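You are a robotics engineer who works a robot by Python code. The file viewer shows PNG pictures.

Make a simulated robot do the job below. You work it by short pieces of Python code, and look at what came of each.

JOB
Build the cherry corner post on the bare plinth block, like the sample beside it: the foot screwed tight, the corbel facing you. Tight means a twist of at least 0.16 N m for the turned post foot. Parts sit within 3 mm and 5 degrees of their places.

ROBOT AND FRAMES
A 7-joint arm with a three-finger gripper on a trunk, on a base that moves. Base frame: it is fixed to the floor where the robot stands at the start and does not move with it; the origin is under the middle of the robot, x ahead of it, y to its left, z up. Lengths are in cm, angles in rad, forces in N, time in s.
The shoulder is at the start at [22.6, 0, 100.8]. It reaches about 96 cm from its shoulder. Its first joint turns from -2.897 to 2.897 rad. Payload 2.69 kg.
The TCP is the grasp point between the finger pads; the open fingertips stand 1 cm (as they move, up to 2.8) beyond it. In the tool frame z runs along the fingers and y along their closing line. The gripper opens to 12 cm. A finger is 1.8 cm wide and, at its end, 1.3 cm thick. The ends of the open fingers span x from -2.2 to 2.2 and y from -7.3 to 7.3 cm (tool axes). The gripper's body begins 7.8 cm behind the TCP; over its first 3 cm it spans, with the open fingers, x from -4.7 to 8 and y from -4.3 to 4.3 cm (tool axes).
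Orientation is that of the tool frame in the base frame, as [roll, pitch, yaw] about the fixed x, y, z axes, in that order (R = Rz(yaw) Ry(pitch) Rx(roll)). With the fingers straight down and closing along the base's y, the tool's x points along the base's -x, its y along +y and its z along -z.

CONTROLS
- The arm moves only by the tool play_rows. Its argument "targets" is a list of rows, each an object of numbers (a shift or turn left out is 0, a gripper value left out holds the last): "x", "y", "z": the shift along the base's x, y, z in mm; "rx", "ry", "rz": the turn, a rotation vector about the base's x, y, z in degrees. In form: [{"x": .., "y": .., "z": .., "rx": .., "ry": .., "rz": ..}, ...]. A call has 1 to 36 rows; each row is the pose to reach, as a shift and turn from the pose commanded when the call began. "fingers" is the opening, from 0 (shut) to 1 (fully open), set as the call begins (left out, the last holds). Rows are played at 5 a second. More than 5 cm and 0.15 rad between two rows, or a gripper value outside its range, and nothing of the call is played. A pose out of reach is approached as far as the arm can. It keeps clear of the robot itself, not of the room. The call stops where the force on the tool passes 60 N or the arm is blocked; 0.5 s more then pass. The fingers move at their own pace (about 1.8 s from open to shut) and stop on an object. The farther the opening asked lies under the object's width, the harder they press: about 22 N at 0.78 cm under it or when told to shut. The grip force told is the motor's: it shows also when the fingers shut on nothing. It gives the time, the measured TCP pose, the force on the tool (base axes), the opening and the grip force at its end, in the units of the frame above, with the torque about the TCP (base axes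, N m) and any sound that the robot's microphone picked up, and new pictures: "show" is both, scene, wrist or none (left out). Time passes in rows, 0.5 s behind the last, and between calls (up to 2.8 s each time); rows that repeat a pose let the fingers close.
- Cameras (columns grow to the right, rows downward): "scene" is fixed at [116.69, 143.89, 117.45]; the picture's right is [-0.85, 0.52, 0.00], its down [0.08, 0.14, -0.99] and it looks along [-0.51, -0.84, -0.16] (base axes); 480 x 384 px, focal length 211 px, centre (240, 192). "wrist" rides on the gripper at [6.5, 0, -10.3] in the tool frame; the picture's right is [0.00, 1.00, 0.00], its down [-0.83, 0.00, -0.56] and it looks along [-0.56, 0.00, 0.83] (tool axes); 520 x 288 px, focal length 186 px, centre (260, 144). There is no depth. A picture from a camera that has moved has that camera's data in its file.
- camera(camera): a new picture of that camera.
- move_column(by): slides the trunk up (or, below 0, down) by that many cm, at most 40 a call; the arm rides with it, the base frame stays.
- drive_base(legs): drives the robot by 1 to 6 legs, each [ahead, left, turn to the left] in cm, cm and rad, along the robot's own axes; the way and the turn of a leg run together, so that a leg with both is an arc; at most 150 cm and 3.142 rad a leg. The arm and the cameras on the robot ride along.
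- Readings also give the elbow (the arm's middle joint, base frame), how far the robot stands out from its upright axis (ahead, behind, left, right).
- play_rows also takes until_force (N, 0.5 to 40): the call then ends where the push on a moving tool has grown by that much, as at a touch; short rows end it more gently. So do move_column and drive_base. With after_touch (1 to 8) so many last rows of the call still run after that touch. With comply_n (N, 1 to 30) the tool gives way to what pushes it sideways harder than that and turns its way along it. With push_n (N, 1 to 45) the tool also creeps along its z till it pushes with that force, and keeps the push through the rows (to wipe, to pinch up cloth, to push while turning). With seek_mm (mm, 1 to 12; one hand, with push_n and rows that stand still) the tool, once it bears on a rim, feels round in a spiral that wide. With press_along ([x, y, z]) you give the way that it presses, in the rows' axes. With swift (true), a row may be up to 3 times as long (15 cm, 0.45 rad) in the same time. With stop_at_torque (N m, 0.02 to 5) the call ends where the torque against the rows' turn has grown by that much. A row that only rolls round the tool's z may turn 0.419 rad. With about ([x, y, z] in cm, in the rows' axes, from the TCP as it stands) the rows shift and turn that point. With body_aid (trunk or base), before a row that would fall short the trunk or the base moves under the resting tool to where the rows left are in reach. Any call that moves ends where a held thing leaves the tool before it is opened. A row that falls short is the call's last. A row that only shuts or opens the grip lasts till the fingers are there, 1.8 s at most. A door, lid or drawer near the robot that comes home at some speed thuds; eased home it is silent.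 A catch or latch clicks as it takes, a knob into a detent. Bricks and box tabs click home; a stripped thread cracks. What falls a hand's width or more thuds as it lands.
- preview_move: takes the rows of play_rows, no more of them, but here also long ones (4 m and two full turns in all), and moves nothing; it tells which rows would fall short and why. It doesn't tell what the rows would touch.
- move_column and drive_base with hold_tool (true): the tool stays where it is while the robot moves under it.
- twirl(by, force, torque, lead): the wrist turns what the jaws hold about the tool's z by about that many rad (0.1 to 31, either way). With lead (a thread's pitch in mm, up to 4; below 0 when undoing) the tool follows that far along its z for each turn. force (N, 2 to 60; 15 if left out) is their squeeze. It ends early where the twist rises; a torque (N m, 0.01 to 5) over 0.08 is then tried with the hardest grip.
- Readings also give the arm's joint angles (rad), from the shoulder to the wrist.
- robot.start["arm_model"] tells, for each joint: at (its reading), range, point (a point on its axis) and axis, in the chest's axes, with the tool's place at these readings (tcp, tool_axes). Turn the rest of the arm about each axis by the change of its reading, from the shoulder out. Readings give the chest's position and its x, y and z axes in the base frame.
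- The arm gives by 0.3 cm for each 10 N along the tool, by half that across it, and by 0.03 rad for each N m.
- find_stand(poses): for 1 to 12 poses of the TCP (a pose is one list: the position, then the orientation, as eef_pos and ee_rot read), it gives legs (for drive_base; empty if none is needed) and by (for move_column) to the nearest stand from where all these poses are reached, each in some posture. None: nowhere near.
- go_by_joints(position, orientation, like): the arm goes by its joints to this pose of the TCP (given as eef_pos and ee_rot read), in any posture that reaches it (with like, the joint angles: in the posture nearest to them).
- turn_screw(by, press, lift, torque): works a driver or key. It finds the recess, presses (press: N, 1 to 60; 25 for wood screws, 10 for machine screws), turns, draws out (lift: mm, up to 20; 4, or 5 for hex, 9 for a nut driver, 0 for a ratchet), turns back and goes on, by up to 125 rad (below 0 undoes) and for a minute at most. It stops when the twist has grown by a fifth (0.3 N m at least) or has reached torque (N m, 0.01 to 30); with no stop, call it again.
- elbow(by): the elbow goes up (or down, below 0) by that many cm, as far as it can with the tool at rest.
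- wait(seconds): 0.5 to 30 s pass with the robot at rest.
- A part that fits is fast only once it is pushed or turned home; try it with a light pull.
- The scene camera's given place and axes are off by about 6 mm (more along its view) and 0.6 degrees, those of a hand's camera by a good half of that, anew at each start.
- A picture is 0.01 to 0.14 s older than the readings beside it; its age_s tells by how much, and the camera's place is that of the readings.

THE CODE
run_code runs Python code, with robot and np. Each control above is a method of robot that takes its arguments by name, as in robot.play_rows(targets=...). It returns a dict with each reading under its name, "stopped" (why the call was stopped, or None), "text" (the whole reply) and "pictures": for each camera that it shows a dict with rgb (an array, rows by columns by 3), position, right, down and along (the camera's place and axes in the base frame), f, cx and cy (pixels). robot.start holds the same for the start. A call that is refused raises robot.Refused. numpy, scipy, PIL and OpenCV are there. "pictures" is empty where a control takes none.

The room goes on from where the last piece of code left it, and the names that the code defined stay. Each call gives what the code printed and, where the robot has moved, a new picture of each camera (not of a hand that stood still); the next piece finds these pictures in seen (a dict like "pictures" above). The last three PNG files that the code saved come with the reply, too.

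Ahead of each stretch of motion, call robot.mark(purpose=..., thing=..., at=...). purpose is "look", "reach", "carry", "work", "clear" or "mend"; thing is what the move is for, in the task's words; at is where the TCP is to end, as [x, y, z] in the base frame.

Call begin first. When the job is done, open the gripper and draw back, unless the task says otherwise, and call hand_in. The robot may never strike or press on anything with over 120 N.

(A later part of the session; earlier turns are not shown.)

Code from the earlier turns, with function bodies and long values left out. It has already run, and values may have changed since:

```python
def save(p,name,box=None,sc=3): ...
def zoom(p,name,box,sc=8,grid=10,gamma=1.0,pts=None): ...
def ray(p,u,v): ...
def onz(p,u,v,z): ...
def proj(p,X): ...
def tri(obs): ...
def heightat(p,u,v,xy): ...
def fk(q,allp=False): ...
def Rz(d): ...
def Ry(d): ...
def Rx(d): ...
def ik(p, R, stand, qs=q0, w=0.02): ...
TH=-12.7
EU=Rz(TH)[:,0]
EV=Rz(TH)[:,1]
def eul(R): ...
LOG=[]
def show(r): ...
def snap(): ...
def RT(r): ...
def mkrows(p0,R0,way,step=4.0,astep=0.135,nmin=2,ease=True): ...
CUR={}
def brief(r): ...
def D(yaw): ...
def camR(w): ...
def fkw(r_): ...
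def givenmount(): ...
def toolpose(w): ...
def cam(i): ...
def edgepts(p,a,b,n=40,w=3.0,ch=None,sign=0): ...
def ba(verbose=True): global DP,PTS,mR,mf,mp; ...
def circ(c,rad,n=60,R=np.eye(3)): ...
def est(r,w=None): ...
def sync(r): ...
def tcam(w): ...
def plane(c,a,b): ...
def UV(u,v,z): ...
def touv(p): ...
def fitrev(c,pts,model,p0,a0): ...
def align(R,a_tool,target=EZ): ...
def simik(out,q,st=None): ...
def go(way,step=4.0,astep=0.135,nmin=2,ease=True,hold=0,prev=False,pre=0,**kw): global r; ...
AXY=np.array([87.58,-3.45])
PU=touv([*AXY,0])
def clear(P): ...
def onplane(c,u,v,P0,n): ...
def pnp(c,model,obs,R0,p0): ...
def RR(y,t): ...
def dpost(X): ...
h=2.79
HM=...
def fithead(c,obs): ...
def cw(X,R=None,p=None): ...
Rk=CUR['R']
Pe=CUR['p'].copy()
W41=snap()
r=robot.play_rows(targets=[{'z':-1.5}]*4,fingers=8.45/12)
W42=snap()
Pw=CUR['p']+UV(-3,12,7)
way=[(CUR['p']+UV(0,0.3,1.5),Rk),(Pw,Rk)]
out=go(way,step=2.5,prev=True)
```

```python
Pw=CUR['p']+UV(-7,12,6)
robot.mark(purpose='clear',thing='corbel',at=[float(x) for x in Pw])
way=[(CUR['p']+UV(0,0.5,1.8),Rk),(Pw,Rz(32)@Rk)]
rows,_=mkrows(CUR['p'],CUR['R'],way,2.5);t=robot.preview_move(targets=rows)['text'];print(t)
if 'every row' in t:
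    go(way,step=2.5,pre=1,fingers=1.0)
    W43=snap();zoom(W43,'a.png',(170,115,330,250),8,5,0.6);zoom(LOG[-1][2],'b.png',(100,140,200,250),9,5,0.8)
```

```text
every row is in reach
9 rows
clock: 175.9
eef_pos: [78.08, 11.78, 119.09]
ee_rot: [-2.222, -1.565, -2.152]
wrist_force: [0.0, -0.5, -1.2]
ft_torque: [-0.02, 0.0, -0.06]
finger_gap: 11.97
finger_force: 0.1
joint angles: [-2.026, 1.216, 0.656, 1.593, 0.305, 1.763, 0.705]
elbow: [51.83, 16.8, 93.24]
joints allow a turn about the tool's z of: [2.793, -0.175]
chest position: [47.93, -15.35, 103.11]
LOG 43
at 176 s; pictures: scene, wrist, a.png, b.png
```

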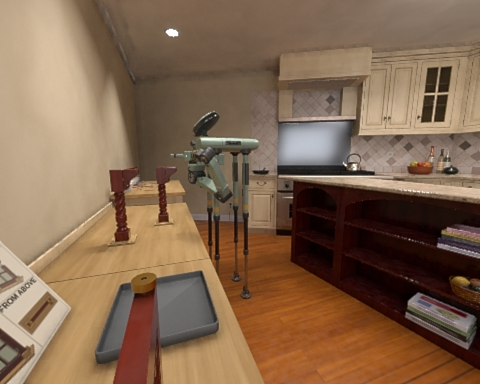

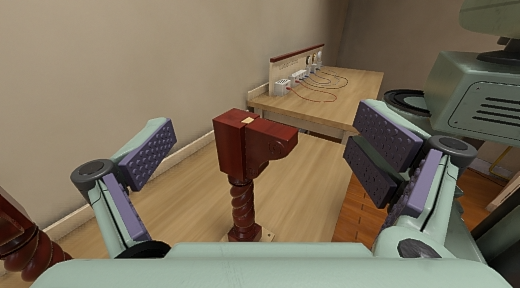

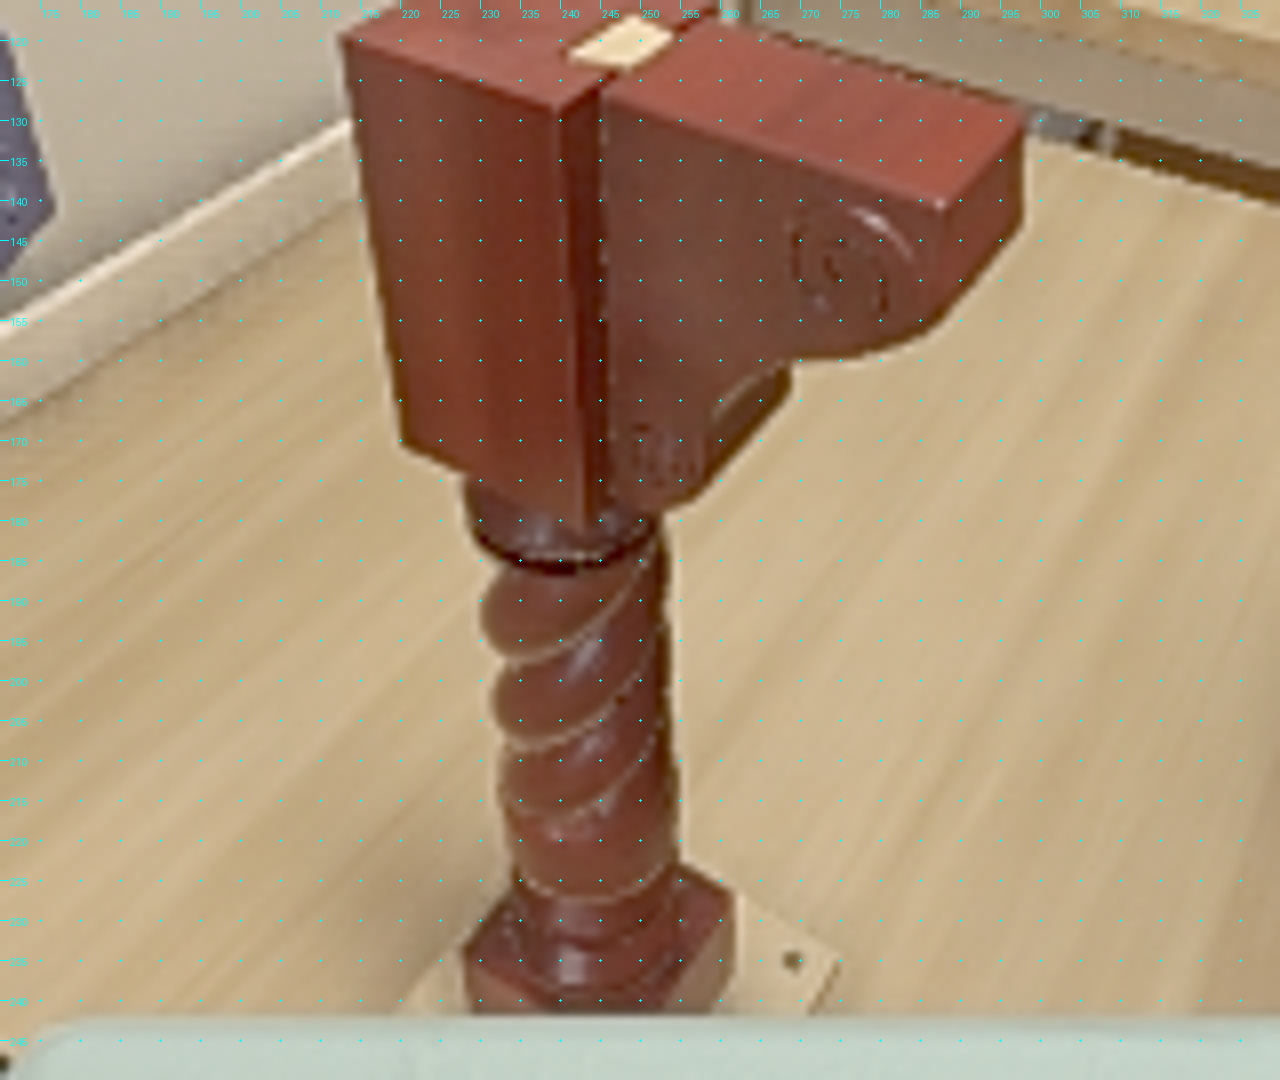

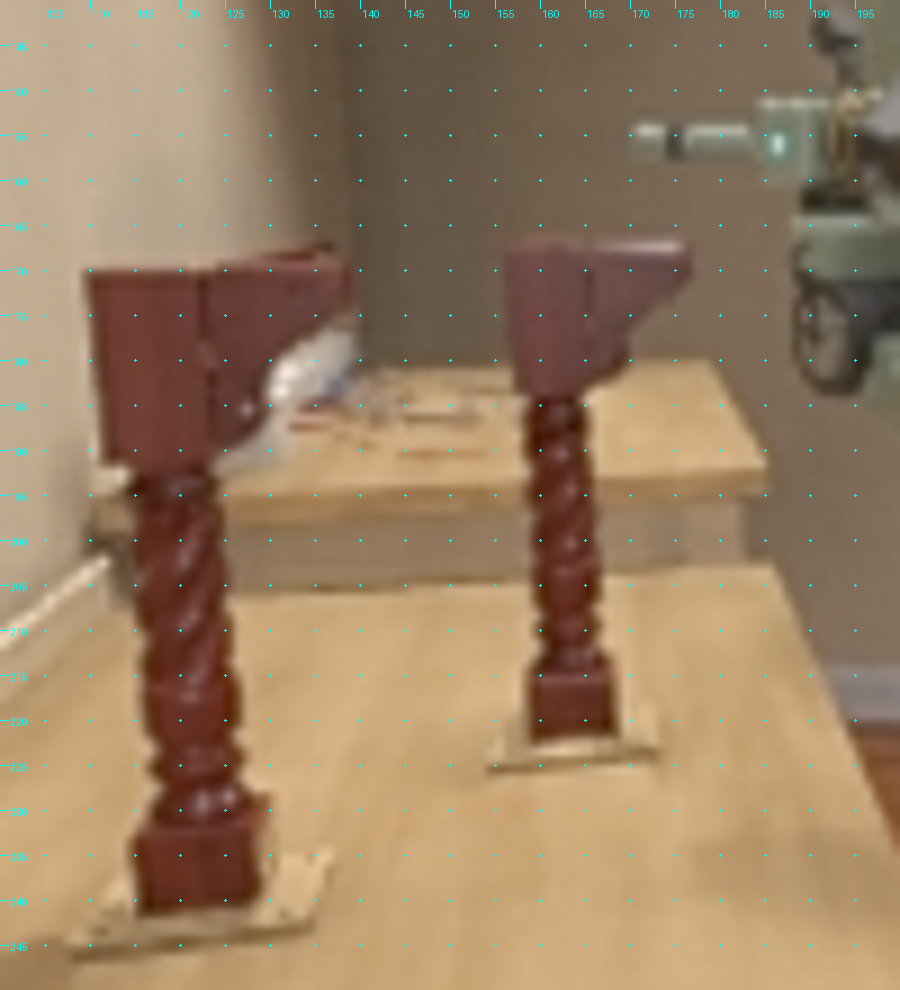

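```python
c43=cam(43);c42=cam(42)
HM.update(flb=(h,h,-10.75),nlb=(-h,h,-10.75))
zoom(W43,'a.png',(205,100,305,190),11,5,0.55)
Rh_,ph_,dd,res=pnp(c43,HM,dict(fl=(212.2,119.4),nl=(239.6,128.7),flb=(220.2,170.8),nlb=(243.3,181.3),nr=(259.6,116.2),fr=(233.5,108.4)),Rz(TH),[87.6,-3.4,112]);print('head',touv(ph_),touv(dd),res,'axis',PU)
for n,a,b in [('head fl',(112.7,171.8),(212.2,119.4)),('head nl',(209.2,171.8),(239.6,128.7)),('corb root',(215.7,161.2),(245.3,126)),('corb tip',(328.7,162),(287.6,140.6)),('corb tip far',(315,132.8),(298.2,128.9))]:
    X,e=tri([(c42,*a),(c43,*b)]);print(n,touv(X),e)
print('screw',touv(onz(c43,269,235.1,75.08)-PTS['scr_nr']))
Sx=LOG[-1][2]
sc=PTS['sscr_nr']+4.69*(EU+EV)
for n,xy,a,b in [('mine',AXY,(158,167.4),(164,167.4)),('sample',sc[:2],(111,170),(120,170))]:
    top=edgepts(Sx,a,b,6,2.5,ch=1)[:,1].mean();a2,b2=((157.6,184),(158.4,184)) if n=='mine' else((111.8,191.5),(113,191.5))
    bot=edgepts(Sx,a2,b2,3,2,ch=1)[:,1].mean()
    print(n,'top',heightat(Sx,(a[0]+b[0])/2+1.3,top-1.5,np.array(xy)-2.79*EV[:2])[2].round(2),'head bottom',heightat(Sx,a2[0]+1.3,bot-1.5,np.array(xy)+2.79*EV[:2]+2.4*EU[:2])[2].round(2))
```

```text
head [ 86.45  15.45 111.9 ] [ 0.69  0.47 -0.12] [-0.06  0.57  0.06 -0.04 -0.31 -0.28 -0.12  0.14  0.04 -0.74  0.37  0.34] axis [86.2  15.89  0.  ]
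head fl [ 89.21  18.25 112.03] [0.01, 0.01]
head nl [ 83.51  18.41 112.11] [0.05, 0.05]
corb root [ 83.35  17.26 112.03] [0.01, 0.01]
corb tip [ 76.23  17.41 112.01] [0.08, 0.08]
corb tip far [ 76.21  13.83 112.08] [0.04, 0.04]
screw [ 0.04 -0.11 -0.04]
mine top 111.65 head bottom 101.41
sample top 111.86 head bottom 101.27
at 176 s; pictures: a.png
```

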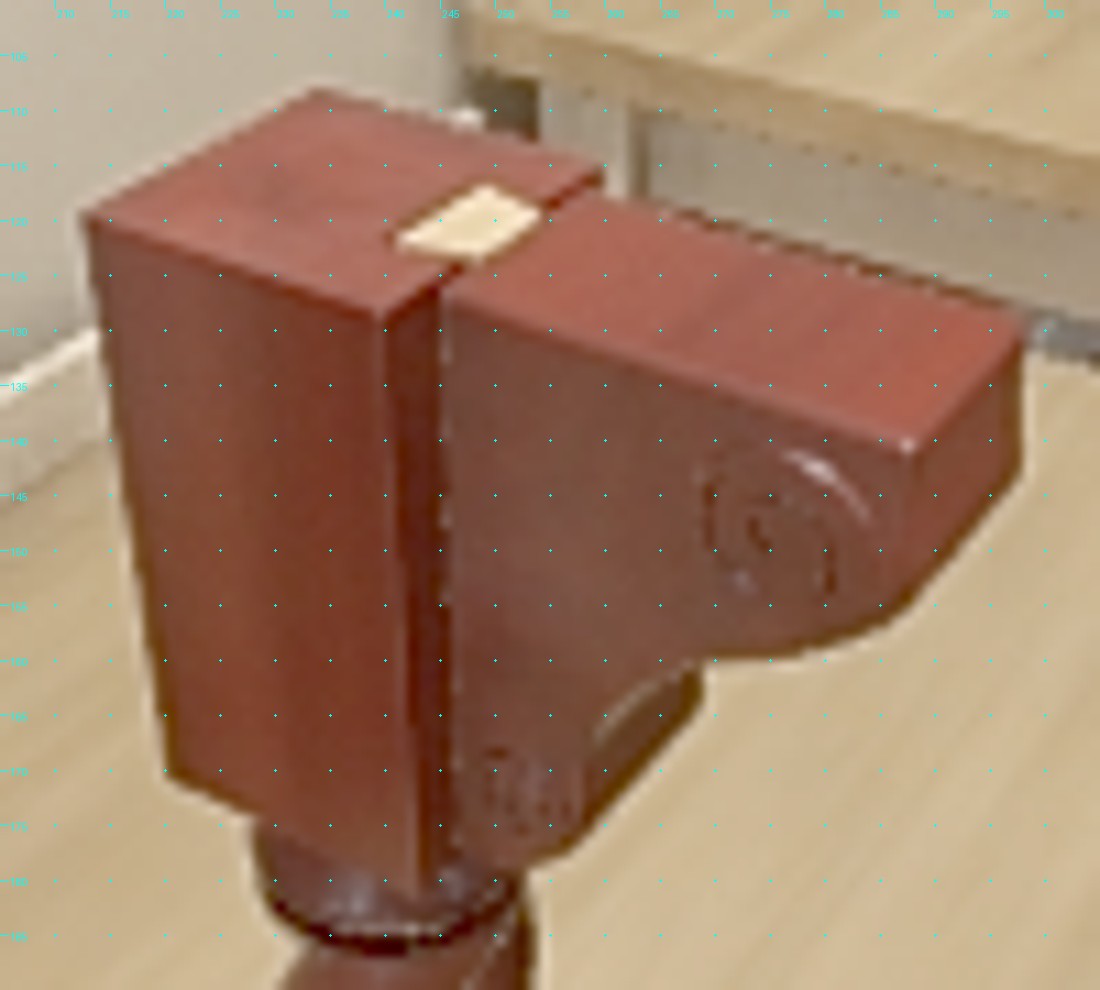

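Request:
hand_in()

```text
Handed in.
```

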